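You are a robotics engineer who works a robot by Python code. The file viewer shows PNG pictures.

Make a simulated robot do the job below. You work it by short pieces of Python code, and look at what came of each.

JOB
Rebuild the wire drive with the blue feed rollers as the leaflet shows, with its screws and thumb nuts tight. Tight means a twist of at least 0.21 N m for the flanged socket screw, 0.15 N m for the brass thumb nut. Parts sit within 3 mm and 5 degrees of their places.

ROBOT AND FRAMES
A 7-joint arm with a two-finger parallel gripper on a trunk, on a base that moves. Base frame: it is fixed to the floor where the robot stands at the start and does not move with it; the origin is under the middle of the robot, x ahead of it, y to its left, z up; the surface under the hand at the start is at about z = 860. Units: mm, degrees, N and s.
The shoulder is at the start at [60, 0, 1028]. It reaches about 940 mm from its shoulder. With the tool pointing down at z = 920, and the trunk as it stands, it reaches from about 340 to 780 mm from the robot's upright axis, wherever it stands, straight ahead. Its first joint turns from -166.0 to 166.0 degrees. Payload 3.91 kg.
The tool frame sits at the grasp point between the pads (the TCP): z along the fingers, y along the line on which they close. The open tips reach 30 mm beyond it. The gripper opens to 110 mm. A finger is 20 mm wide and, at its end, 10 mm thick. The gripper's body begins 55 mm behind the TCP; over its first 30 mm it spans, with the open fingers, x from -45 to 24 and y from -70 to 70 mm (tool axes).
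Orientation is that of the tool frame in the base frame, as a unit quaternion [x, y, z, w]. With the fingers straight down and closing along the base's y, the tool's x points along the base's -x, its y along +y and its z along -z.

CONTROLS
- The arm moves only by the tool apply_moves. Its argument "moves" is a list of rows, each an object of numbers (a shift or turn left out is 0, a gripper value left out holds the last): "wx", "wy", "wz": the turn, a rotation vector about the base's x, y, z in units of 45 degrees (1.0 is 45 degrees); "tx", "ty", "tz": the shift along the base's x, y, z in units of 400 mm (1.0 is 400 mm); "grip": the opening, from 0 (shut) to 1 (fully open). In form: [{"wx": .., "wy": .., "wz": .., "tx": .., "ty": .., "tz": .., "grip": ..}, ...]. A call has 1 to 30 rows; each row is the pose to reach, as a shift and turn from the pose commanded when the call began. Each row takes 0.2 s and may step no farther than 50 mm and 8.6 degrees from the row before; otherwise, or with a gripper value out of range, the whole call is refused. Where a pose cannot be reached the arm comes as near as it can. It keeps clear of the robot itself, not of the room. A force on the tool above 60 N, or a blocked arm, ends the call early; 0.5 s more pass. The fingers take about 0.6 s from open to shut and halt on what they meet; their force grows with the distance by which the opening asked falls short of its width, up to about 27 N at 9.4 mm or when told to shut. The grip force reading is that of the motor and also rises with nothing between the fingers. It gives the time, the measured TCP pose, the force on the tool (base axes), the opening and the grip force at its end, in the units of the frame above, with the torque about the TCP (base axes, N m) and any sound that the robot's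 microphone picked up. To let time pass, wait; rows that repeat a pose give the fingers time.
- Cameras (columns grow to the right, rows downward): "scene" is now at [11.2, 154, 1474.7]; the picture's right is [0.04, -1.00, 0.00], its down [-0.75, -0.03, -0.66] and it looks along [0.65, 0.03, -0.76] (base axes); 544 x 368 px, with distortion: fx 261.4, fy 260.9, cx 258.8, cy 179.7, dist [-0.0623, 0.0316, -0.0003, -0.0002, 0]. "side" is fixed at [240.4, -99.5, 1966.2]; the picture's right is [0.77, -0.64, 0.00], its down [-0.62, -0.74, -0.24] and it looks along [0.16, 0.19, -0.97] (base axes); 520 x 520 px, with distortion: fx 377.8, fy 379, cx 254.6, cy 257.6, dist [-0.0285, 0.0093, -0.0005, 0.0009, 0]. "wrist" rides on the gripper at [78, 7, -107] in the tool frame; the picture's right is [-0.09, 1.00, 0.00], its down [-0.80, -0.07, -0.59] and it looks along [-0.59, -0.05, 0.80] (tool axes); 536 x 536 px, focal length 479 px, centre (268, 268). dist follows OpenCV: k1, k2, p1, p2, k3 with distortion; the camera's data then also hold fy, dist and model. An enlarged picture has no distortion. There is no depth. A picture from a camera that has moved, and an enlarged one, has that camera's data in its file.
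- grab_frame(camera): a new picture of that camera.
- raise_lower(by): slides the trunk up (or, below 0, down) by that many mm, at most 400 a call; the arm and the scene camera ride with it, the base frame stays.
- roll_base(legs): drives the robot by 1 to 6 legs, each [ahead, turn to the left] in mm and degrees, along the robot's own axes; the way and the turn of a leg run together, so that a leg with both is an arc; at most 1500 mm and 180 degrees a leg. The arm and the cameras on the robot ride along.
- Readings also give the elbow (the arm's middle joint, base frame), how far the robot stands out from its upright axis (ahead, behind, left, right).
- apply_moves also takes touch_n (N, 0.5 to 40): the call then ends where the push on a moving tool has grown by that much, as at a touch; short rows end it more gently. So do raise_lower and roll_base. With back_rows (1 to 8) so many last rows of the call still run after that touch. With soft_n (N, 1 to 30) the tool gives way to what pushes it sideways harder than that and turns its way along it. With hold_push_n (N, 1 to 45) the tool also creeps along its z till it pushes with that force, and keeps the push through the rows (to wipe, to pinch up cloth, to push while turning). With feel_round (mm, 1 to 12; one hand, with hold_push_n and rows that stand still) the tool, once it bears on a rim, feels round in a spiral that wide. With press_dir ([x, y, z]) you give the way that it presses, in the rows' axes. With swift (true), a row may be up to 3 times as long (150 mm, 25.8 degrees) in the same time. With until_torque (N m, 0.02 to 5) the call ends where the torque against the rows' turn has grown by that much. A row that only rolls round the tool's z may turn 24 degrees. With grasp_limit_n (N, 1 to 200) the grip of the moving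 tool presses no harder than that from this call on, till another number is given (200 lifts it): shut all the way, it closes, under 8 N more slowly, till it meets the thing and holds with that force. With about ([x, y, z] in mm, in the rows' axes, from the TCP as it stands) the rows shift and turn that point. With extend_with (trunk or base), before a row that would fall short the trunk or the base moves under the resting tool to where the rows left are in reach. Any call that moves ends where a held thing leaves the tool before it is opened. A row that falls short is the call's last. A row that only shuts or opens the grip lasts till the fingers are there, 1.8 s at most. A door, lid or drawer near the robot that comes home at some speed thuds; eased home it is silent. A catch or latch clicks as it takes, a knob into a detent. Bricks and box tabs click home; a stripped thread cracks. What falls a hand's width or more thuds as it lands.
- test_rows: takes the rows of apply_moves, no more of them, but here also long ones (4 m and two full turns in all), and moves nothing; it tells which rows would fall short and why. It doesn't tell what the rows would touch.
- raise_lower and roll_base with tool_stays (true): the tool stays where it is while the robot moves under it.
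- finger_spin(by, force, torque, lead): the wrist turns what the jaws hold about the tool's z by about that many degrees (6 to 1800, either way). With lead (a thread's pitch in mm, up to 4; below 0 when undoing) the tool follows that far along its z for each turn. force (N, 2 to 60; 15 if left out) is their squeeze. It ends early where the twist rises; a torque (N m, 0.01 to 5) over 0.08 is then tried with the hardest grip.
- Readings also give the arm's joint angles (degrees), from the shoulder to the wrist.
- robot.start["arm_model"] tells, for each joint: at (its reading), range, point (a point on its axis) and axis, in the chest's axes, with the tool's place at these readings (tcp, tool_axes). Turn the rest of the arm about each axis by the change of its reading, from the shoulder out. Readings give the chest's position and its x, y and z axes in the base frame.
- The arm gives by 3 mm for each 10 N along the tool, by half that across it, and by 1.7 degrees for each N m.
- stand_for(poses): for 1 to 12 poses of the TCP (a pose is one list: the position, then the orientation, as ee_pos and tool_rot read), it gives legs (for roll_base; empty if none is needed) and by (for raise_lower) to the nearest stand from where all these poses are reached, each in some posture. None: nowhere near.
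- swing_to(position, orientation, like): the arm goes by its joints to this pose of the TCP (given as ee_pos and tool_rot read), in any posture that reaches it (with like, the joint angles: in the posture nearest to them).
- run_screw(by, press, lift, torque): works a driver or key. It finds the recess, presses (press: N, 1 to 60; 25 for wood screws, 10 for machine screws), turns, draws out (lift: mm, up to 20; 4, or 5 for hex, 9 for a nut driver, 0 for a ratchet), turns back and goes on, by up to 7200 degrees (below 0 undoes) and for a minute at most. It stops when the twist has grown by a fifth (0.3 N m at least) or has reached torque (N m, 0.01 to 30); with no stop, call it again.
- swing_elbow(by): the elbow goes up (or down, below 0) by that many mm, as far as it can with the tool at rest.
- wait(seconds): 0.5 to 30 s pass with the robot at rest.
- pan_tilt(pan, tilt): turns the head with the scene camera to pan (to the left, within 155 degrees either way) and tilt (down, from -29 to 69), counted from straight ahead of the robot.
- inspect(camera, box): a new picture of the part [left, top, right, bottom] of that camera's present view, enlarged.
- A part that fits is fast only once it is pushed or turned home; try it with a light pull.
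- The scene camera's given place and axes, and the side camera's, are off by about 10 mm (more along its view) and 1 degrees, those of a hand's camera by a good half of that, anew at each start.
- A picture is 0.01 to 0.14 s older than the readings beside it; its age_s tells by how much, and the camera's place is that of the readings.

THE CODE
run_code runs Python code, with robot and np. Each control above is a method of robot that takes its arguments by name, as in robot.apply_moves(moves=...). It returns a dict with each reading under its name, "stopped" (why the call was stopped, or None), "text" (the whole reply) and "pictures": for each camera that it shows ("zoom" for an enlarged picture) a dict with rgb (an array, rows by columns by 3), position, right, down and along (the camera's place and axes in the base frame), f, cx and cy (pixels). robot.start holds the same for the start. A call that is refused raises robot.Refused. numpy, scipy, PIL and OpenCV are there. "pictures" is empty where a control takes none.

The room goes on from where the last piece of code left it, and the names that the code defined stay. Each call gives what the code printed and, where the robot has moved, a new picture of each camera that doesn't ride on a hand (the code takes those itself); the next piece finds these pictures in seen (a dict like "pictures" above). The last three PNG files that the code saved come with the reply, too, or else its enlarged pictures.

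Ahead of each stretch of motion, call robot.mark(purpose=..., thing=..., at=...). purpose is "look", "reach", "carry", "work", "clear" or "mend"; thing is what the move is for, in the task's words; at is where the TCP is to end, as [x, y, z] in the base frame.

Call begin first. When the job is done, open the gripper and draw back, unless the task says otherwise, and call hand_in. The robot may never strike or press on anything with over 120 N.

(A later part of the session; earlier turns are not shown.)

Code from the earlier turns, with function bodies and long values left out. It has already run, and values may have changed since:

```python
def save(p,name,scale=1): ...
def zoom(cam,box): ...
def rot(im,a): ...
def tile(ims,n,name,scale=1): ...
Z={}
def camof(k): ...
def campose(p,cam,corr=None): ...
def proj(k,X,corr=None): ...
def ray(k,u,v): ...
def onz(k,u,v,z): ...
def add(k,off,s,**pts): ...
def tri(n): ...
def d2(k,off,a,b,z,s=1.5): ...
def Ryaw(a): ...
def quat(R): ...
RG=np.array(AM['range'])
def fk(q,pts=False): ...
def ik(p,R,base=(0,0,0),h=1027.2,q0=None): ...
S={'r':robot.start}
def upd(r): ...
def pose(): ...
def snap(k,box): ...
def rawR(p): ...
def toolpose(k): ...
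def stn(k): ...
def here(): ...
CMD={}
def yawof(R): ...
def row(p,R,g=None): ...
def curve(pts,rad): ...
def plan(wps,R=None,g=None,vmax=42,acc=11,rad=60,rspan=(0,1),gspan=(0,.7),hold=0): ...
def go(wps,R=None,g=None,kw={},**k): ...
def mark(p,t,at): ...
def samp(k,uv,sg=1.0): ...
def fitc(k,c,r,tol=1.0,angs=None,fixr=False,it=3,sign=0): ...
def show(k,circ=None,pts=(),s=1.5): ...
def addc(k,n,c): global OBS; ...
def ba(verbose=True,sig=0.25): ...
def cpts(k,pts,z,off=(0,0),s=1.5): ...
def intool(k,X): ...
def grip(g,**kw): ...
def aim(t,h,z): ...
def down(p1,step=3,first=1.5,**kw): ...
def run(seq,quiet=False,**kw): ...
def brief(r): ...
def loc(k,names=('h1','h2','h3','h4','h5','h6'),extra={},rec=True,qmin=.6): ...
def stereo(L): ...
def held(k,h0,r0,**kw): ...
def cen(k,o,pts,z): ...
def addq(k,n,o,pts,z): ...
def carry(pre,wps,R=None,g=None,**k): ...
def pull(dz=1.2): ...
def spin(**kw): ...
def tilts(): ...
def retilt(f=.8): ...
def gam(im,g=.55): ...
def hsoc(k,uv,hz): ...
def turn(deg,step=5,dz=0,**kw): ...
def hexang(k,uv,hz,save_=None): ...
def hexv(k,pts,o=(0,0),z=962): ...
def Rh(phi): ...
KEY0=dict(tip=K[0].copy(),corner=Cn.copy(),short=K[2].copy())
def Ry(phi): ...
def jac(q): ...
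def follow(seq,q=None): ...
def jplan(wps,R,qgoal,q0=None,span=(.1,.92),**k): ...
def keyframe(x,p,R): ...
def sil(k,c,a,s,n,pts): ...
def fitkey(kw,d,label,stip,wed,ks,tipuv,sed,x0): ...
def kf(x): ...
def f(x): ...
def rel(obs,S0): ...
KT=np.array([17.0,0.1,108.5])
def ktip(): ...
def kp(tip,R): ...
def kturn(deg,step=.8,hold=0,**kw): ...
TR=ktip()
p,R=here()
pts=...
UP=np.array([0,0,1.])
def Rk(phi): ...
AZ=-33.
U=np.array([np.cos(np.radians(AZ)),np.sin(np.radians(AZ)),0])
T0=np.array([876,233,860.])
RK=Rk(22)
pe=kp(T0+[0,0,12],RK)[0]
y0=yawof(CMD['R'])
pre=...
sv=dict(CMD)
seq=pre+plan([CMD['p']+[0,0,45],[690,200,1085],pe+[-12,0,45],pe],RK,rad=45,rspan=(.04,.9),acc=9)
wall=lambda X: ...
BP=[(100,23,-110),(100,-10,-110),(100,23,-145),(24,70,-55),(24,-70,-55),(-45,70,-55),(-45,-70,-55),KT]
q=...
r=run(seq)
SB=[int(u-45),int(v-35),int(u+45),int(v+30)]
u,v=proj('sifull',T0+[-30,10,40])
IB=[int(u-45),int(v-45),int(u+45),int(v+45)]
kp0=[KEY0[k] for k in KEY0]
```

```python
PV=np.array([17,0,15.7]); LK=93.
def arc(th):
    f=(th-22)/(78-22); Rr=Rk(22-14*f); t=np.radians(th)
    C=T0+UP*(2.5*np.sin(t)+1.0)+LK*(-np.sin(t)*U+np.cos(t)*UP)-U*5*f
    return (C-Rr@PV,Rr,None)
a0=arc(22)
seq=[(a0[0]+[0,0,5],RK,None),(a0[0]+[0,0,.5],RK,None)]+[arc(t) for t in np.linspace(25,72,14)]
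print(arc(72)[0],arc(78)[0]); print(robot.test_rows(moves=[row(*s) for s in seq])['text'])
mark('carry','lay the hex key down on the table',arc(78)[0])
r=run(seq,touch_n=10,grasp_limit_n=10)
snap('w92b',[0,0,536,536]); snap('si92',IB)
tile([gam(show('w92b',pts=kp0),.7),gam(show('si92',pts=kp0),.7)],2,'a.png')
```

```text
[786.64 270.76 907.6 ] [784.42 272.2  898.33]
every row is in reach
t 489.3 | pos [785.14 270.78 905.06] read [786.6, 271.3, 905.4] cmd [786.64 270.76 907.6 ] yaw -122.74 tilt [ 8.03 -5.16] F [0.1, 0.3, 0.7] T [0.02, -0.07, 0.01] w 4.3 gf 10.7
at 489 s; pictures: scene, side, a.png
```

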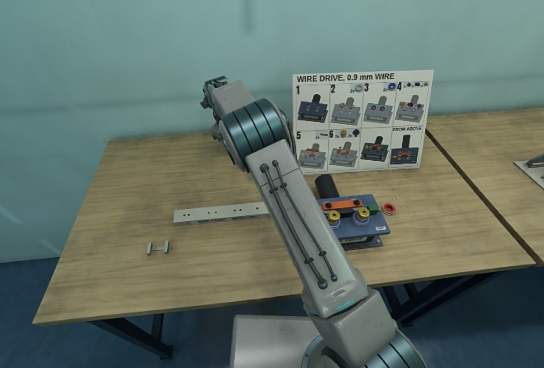

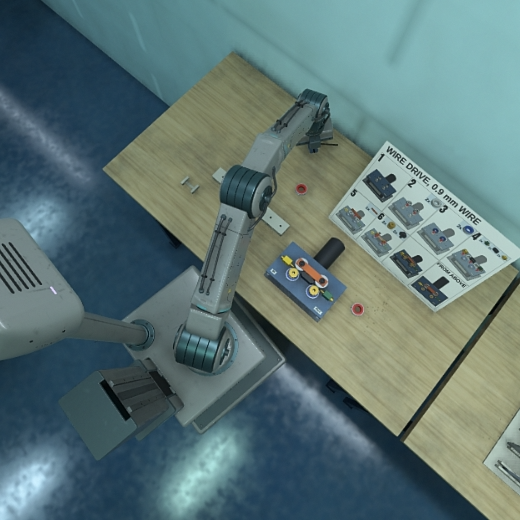

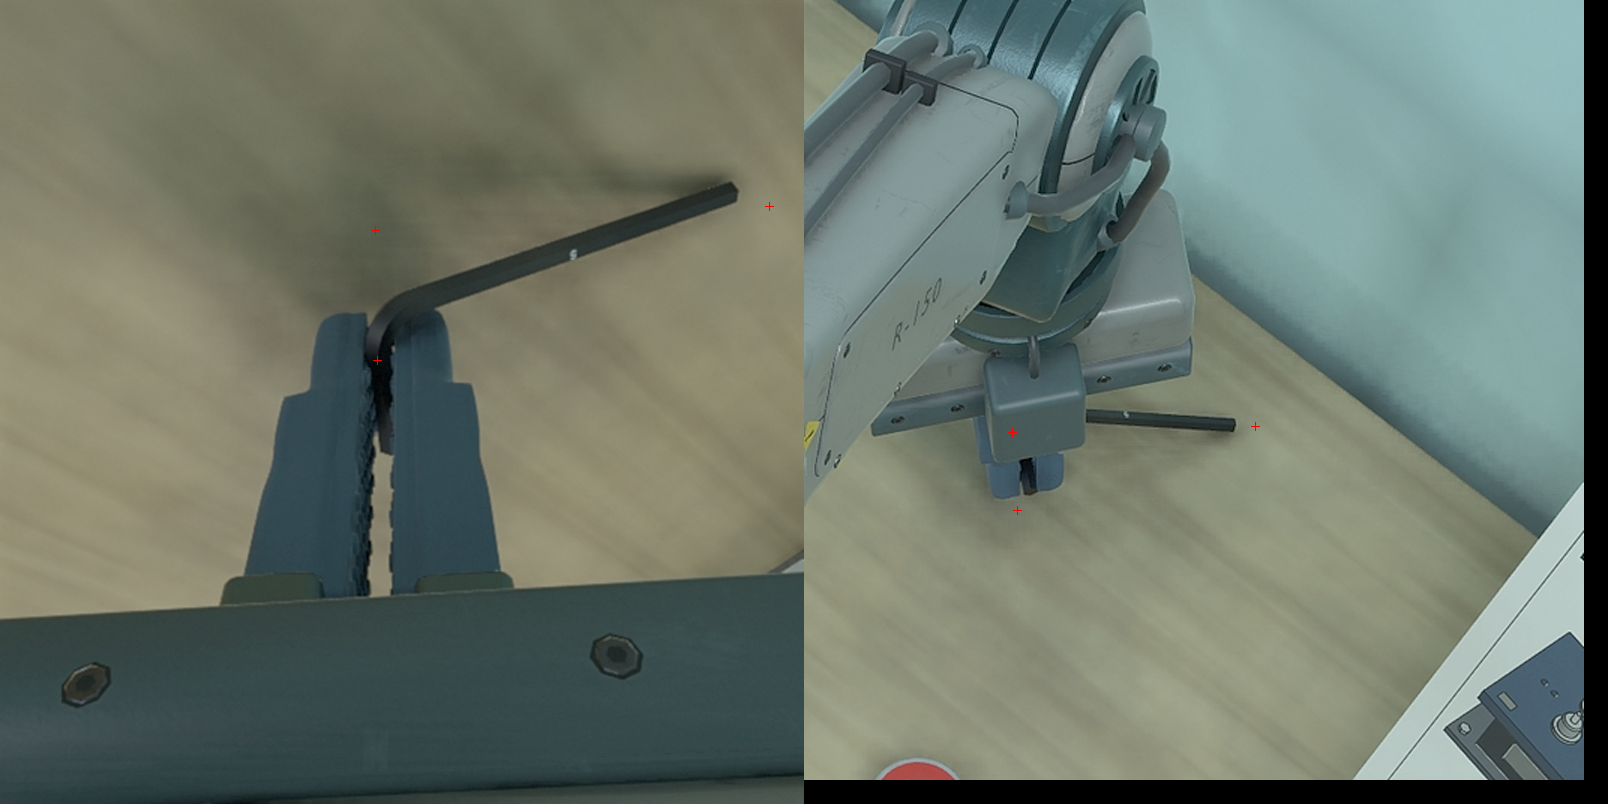

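```python
a=arc(78); Rf=Rk(6); pf=a[0]+a[1]@PV-Rf@PV+[0,0,-2.0]; print(pf)
r=run([arc(75),(a[0]+[0,0,1],Rk(7.3),None),(pf,Rf,None)],touch_n=5)
mark('clear','let go of the hex key',CMD['p'])
r=grip(15)
snap('w93b',[0,0,536,536]); snap('si93',IB)
tile([gam(show('w93b',pts=kp0),.7),gam(show('si93',pts=kp0),.7)],2,'a.png')
```

```text
[784.88 271.9  896.4 ]
t 490.4 | pos [784.17 269.98 895.67] read [784.8, 273.0, 894.3] cmd [784.88 271.9  896.4 ] yaw -122.80 tilt [ 5.22 -3.18] F [0.8, 0.7, 0.3] T [-0.01, -0.03, -0.02] w 4.3 gf 11.1
t 491.0 | pos [784.31 270.33 895.22] read [784.9, 273.3, 893.9] cmd [784.88 271.9  896.4 ] yaw -122.84 tilt [ 5.21 -3.22] F [0.8, -0.5, -0.4] T [-0.01, 0.05, -0.02] w 14.6 gf 0.0
   >> mean force: [-0.23, 0.07, 0.65]
at 491 s; pictures: scene, side, a.png
```

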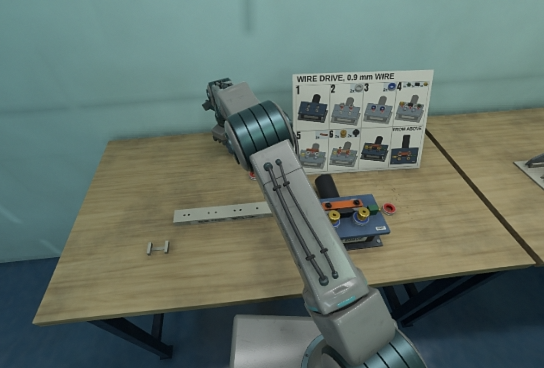

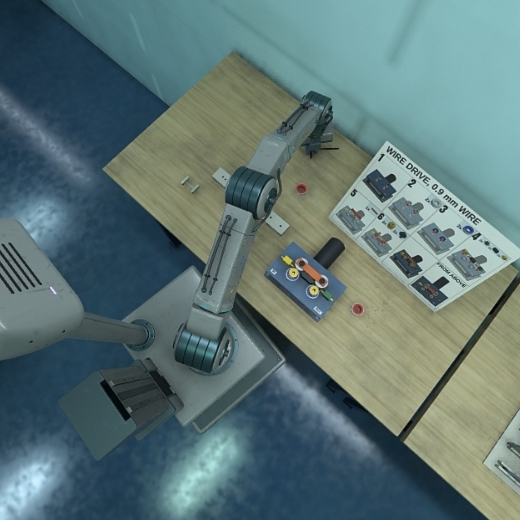

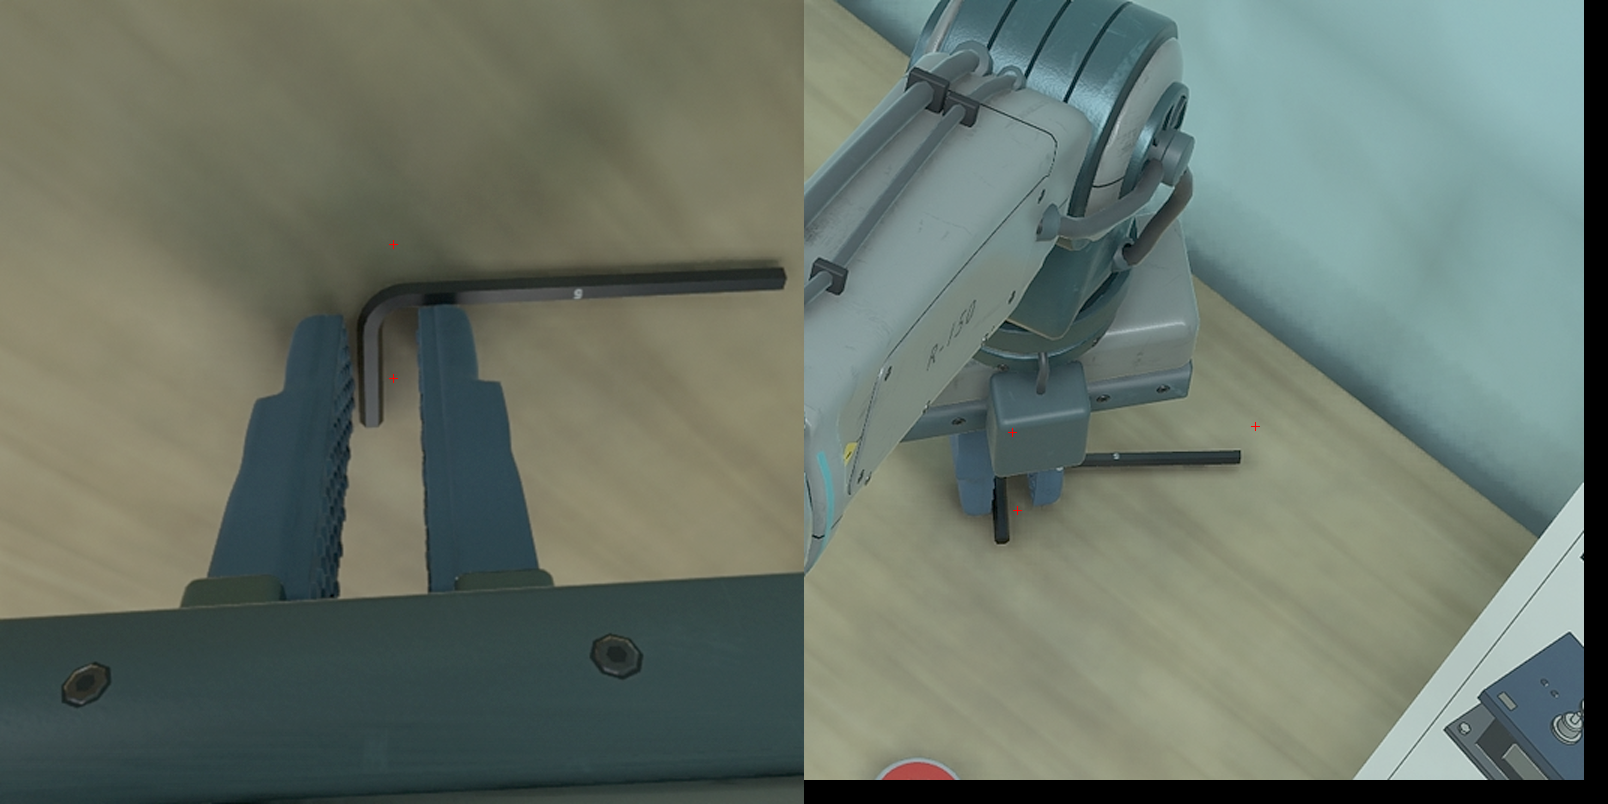

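```python
pend=np.array([660,235,1070.])
mark('clear','draw back from the hex key',pend)
r=go([CMD['p']+[0,0,60],pend],Ryaw(-110),g=110,rad=35,rspan=(.2,1),gspan=(.15,.7),acc=8,kw=dict(grasp_limit_n=200))
Z['scfull']=robot.grab_frame(camera='scene')['pictures']['scene']
snap('sc94',[292,180,398,256]); snap('si94',[262,230,352,322]); snap('sc94l',[355,122,428,172]); snap('si94l',[385,240,465,315])
tile([gam(show('sc94'),.75),gam(show('sc94l'),.85),gam(show('si94'),.75),gam(show('si94l'),.85)],2,'a.png')
snap('sc94a',[286,64,440,180]); save(show('sc94a',s=2.2),'b.png')
```

```text
t 493.7 | pos [ 658.79  235.25 1069.06] read [660.7, 235.6, 1068.5] cmd [ 660.  235. 1070.] yaw -110.05 tilt [ 0.03 -0.06] F [-0.4, 0.1, -0.7] T [-0.04, 0.01, 0.0] w 109.9 gf 0.2
at 494 s; pictures: scene, side, a.png, b.png
```

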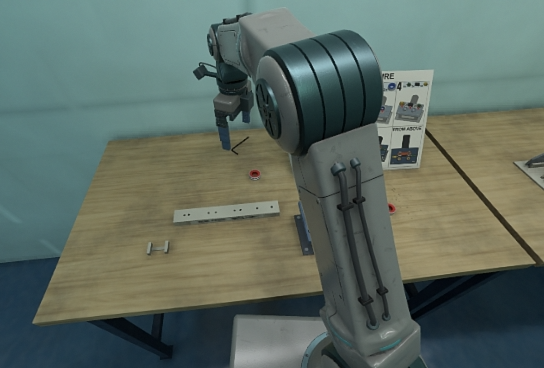

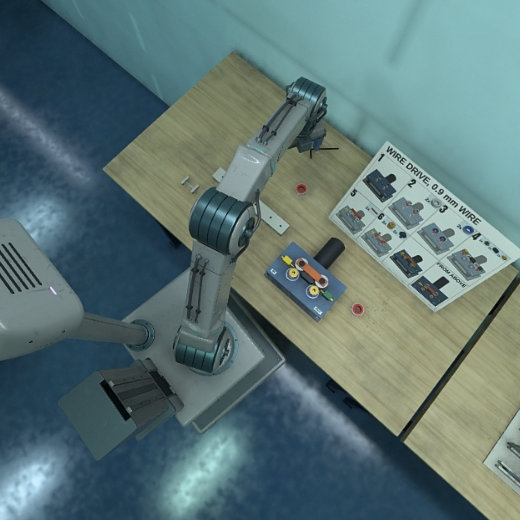

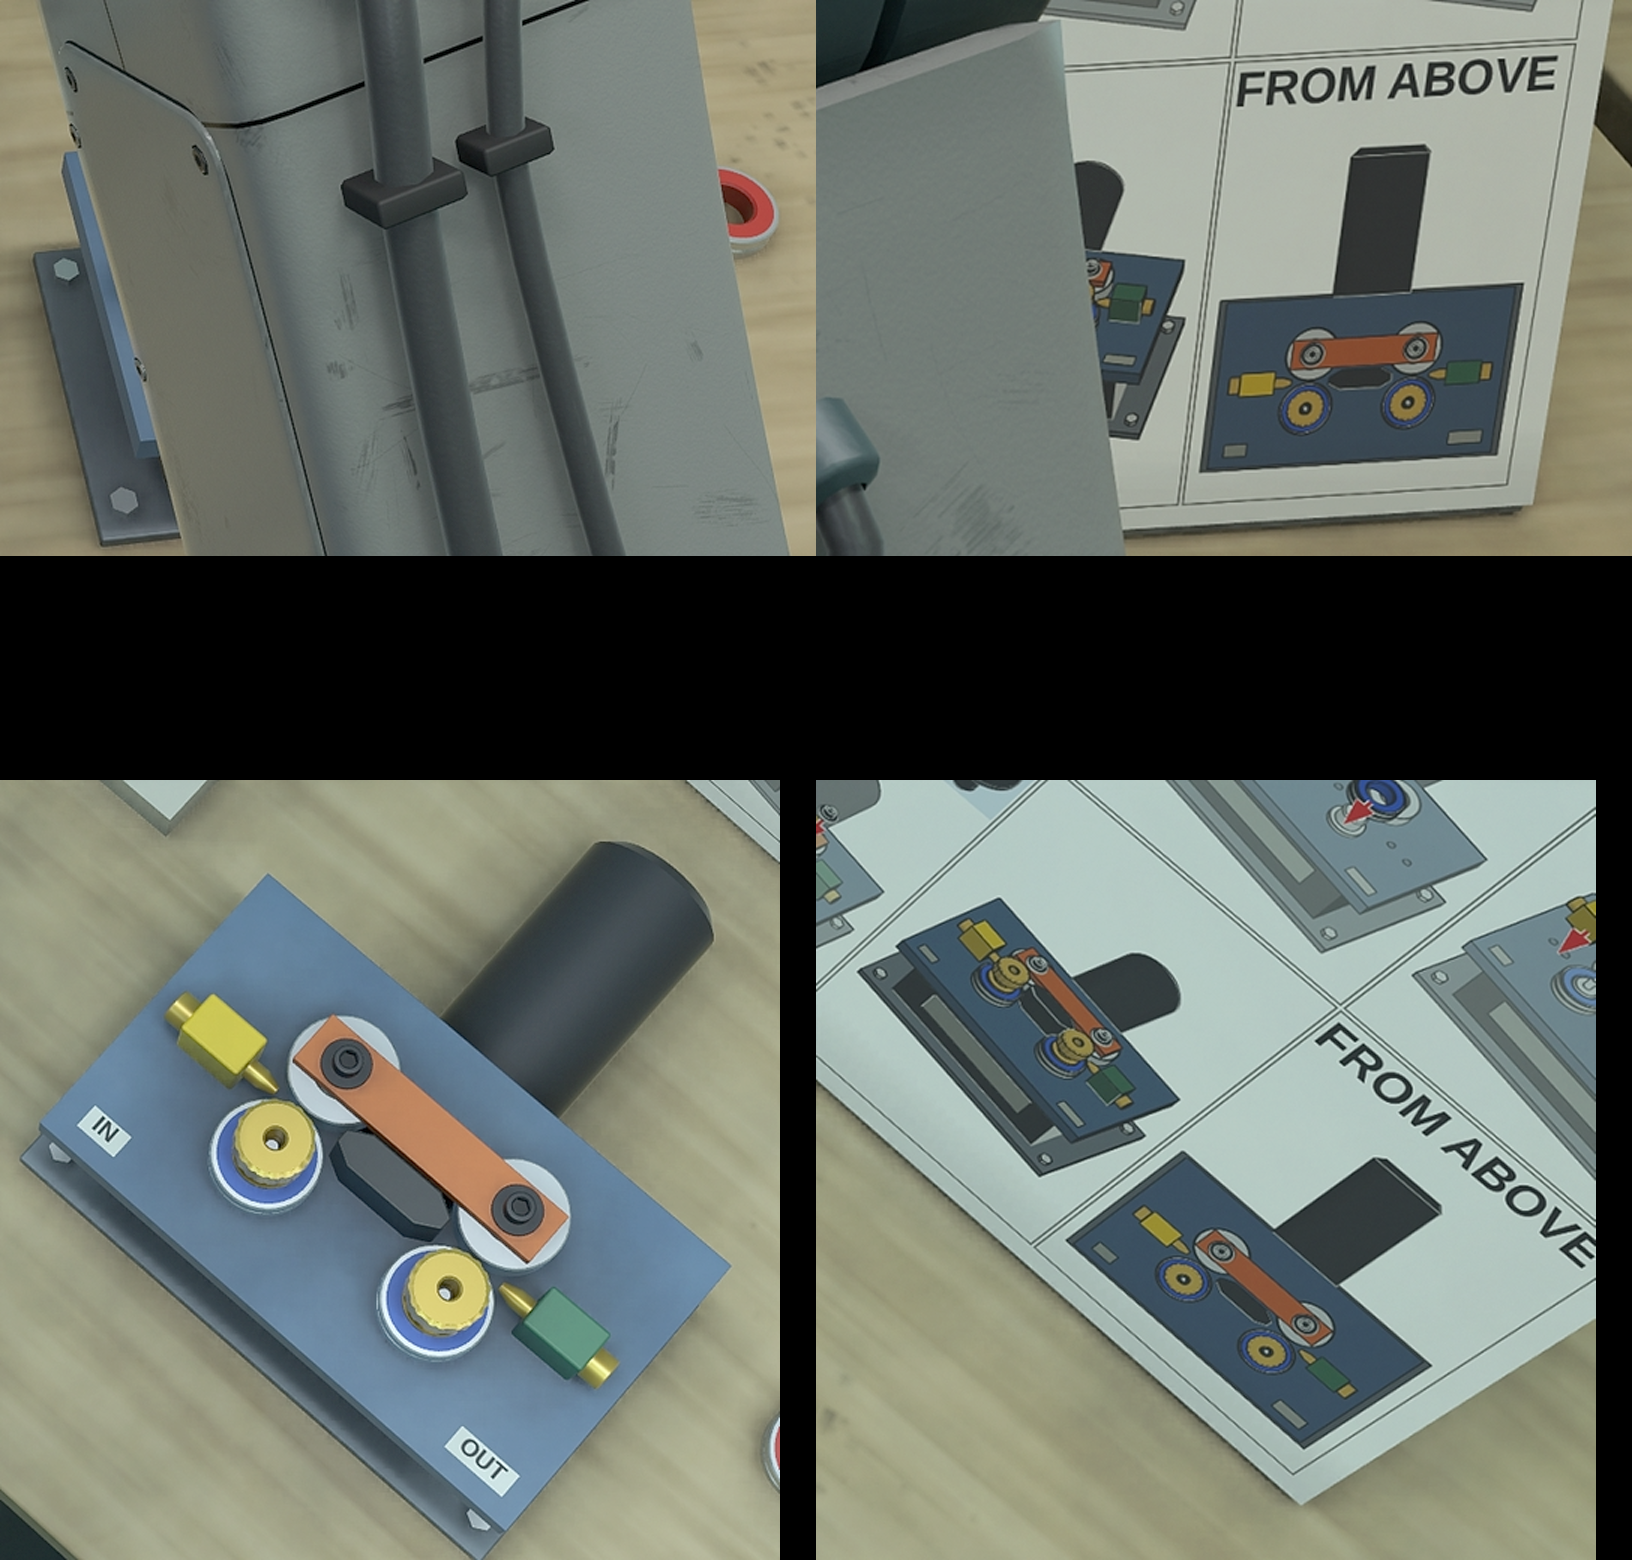

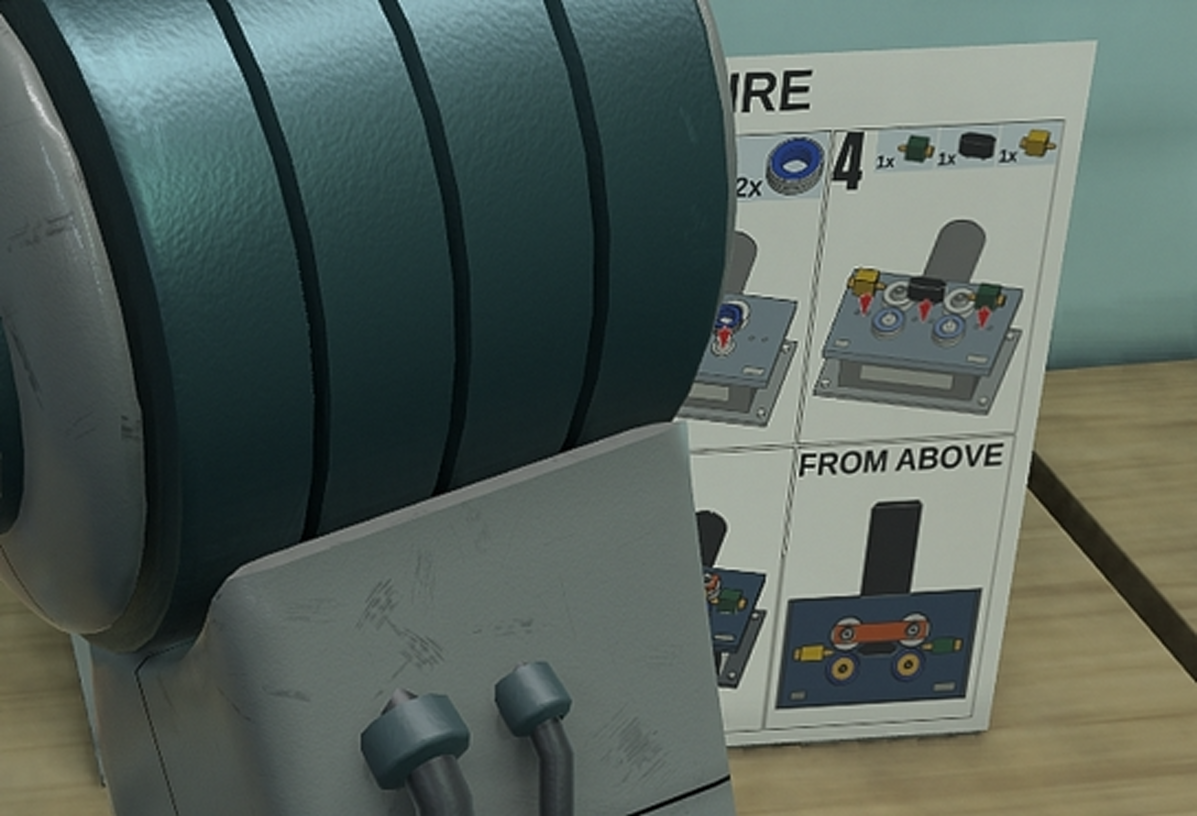

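```python
a=robot.start['pictures']['side']['rgb']; b=robot.grab_frame(camera='side')['pictures']['side']['rgb']
tile([a[40:400,90:520],b[40:400,90:520]],2,'a.png',2)
snap('si95',IB); save(gam(show('si95',pts=kp0),.7),'b.png')
tp=onz('si93',(1240-804)/1.5,457/1.5,865); sh=onz('si93',(1002-804)/1.5,541/1.5,865); mid=onz('si93',(1090-804)/1.5,460/1.5,865)
print(tp-KEY0['tip'],sh-KEY0['short'],np.degrees(np.arctan2(*(tp-mid)[1::-1])))
```

```text
[-13.11  -5.71   0.  ] [-13.09  -5.72   0.  ] -38.26917032800896
at 494 s; pictures: a.png, b.png
```

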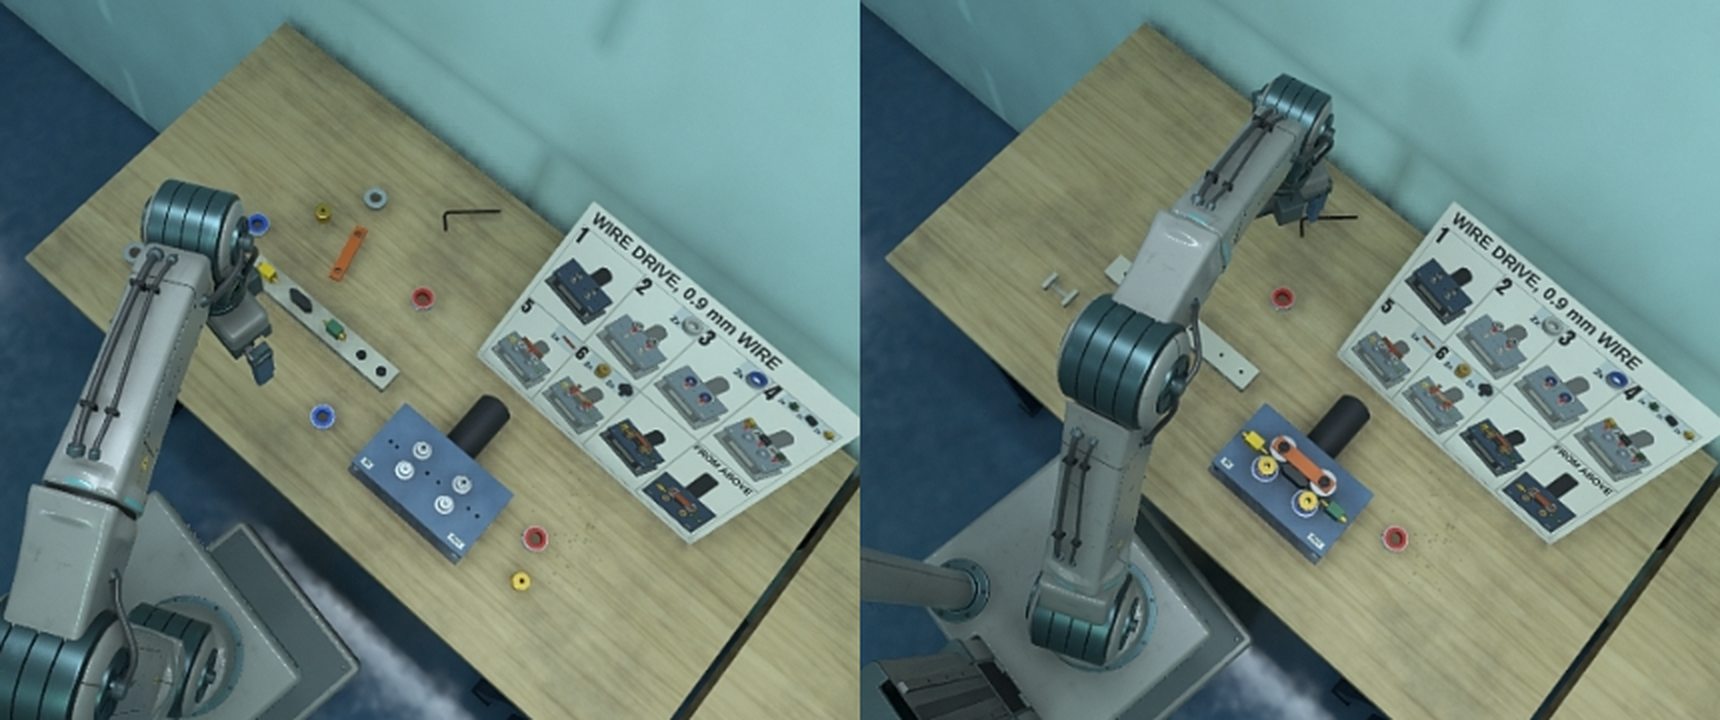

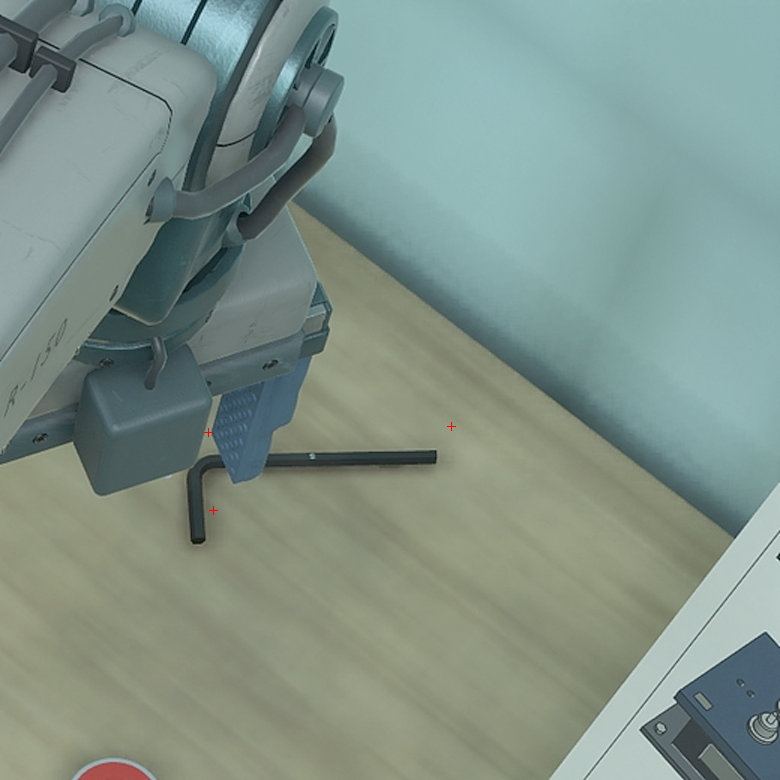

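Request:
hand_in()

```text
Handed in.
```

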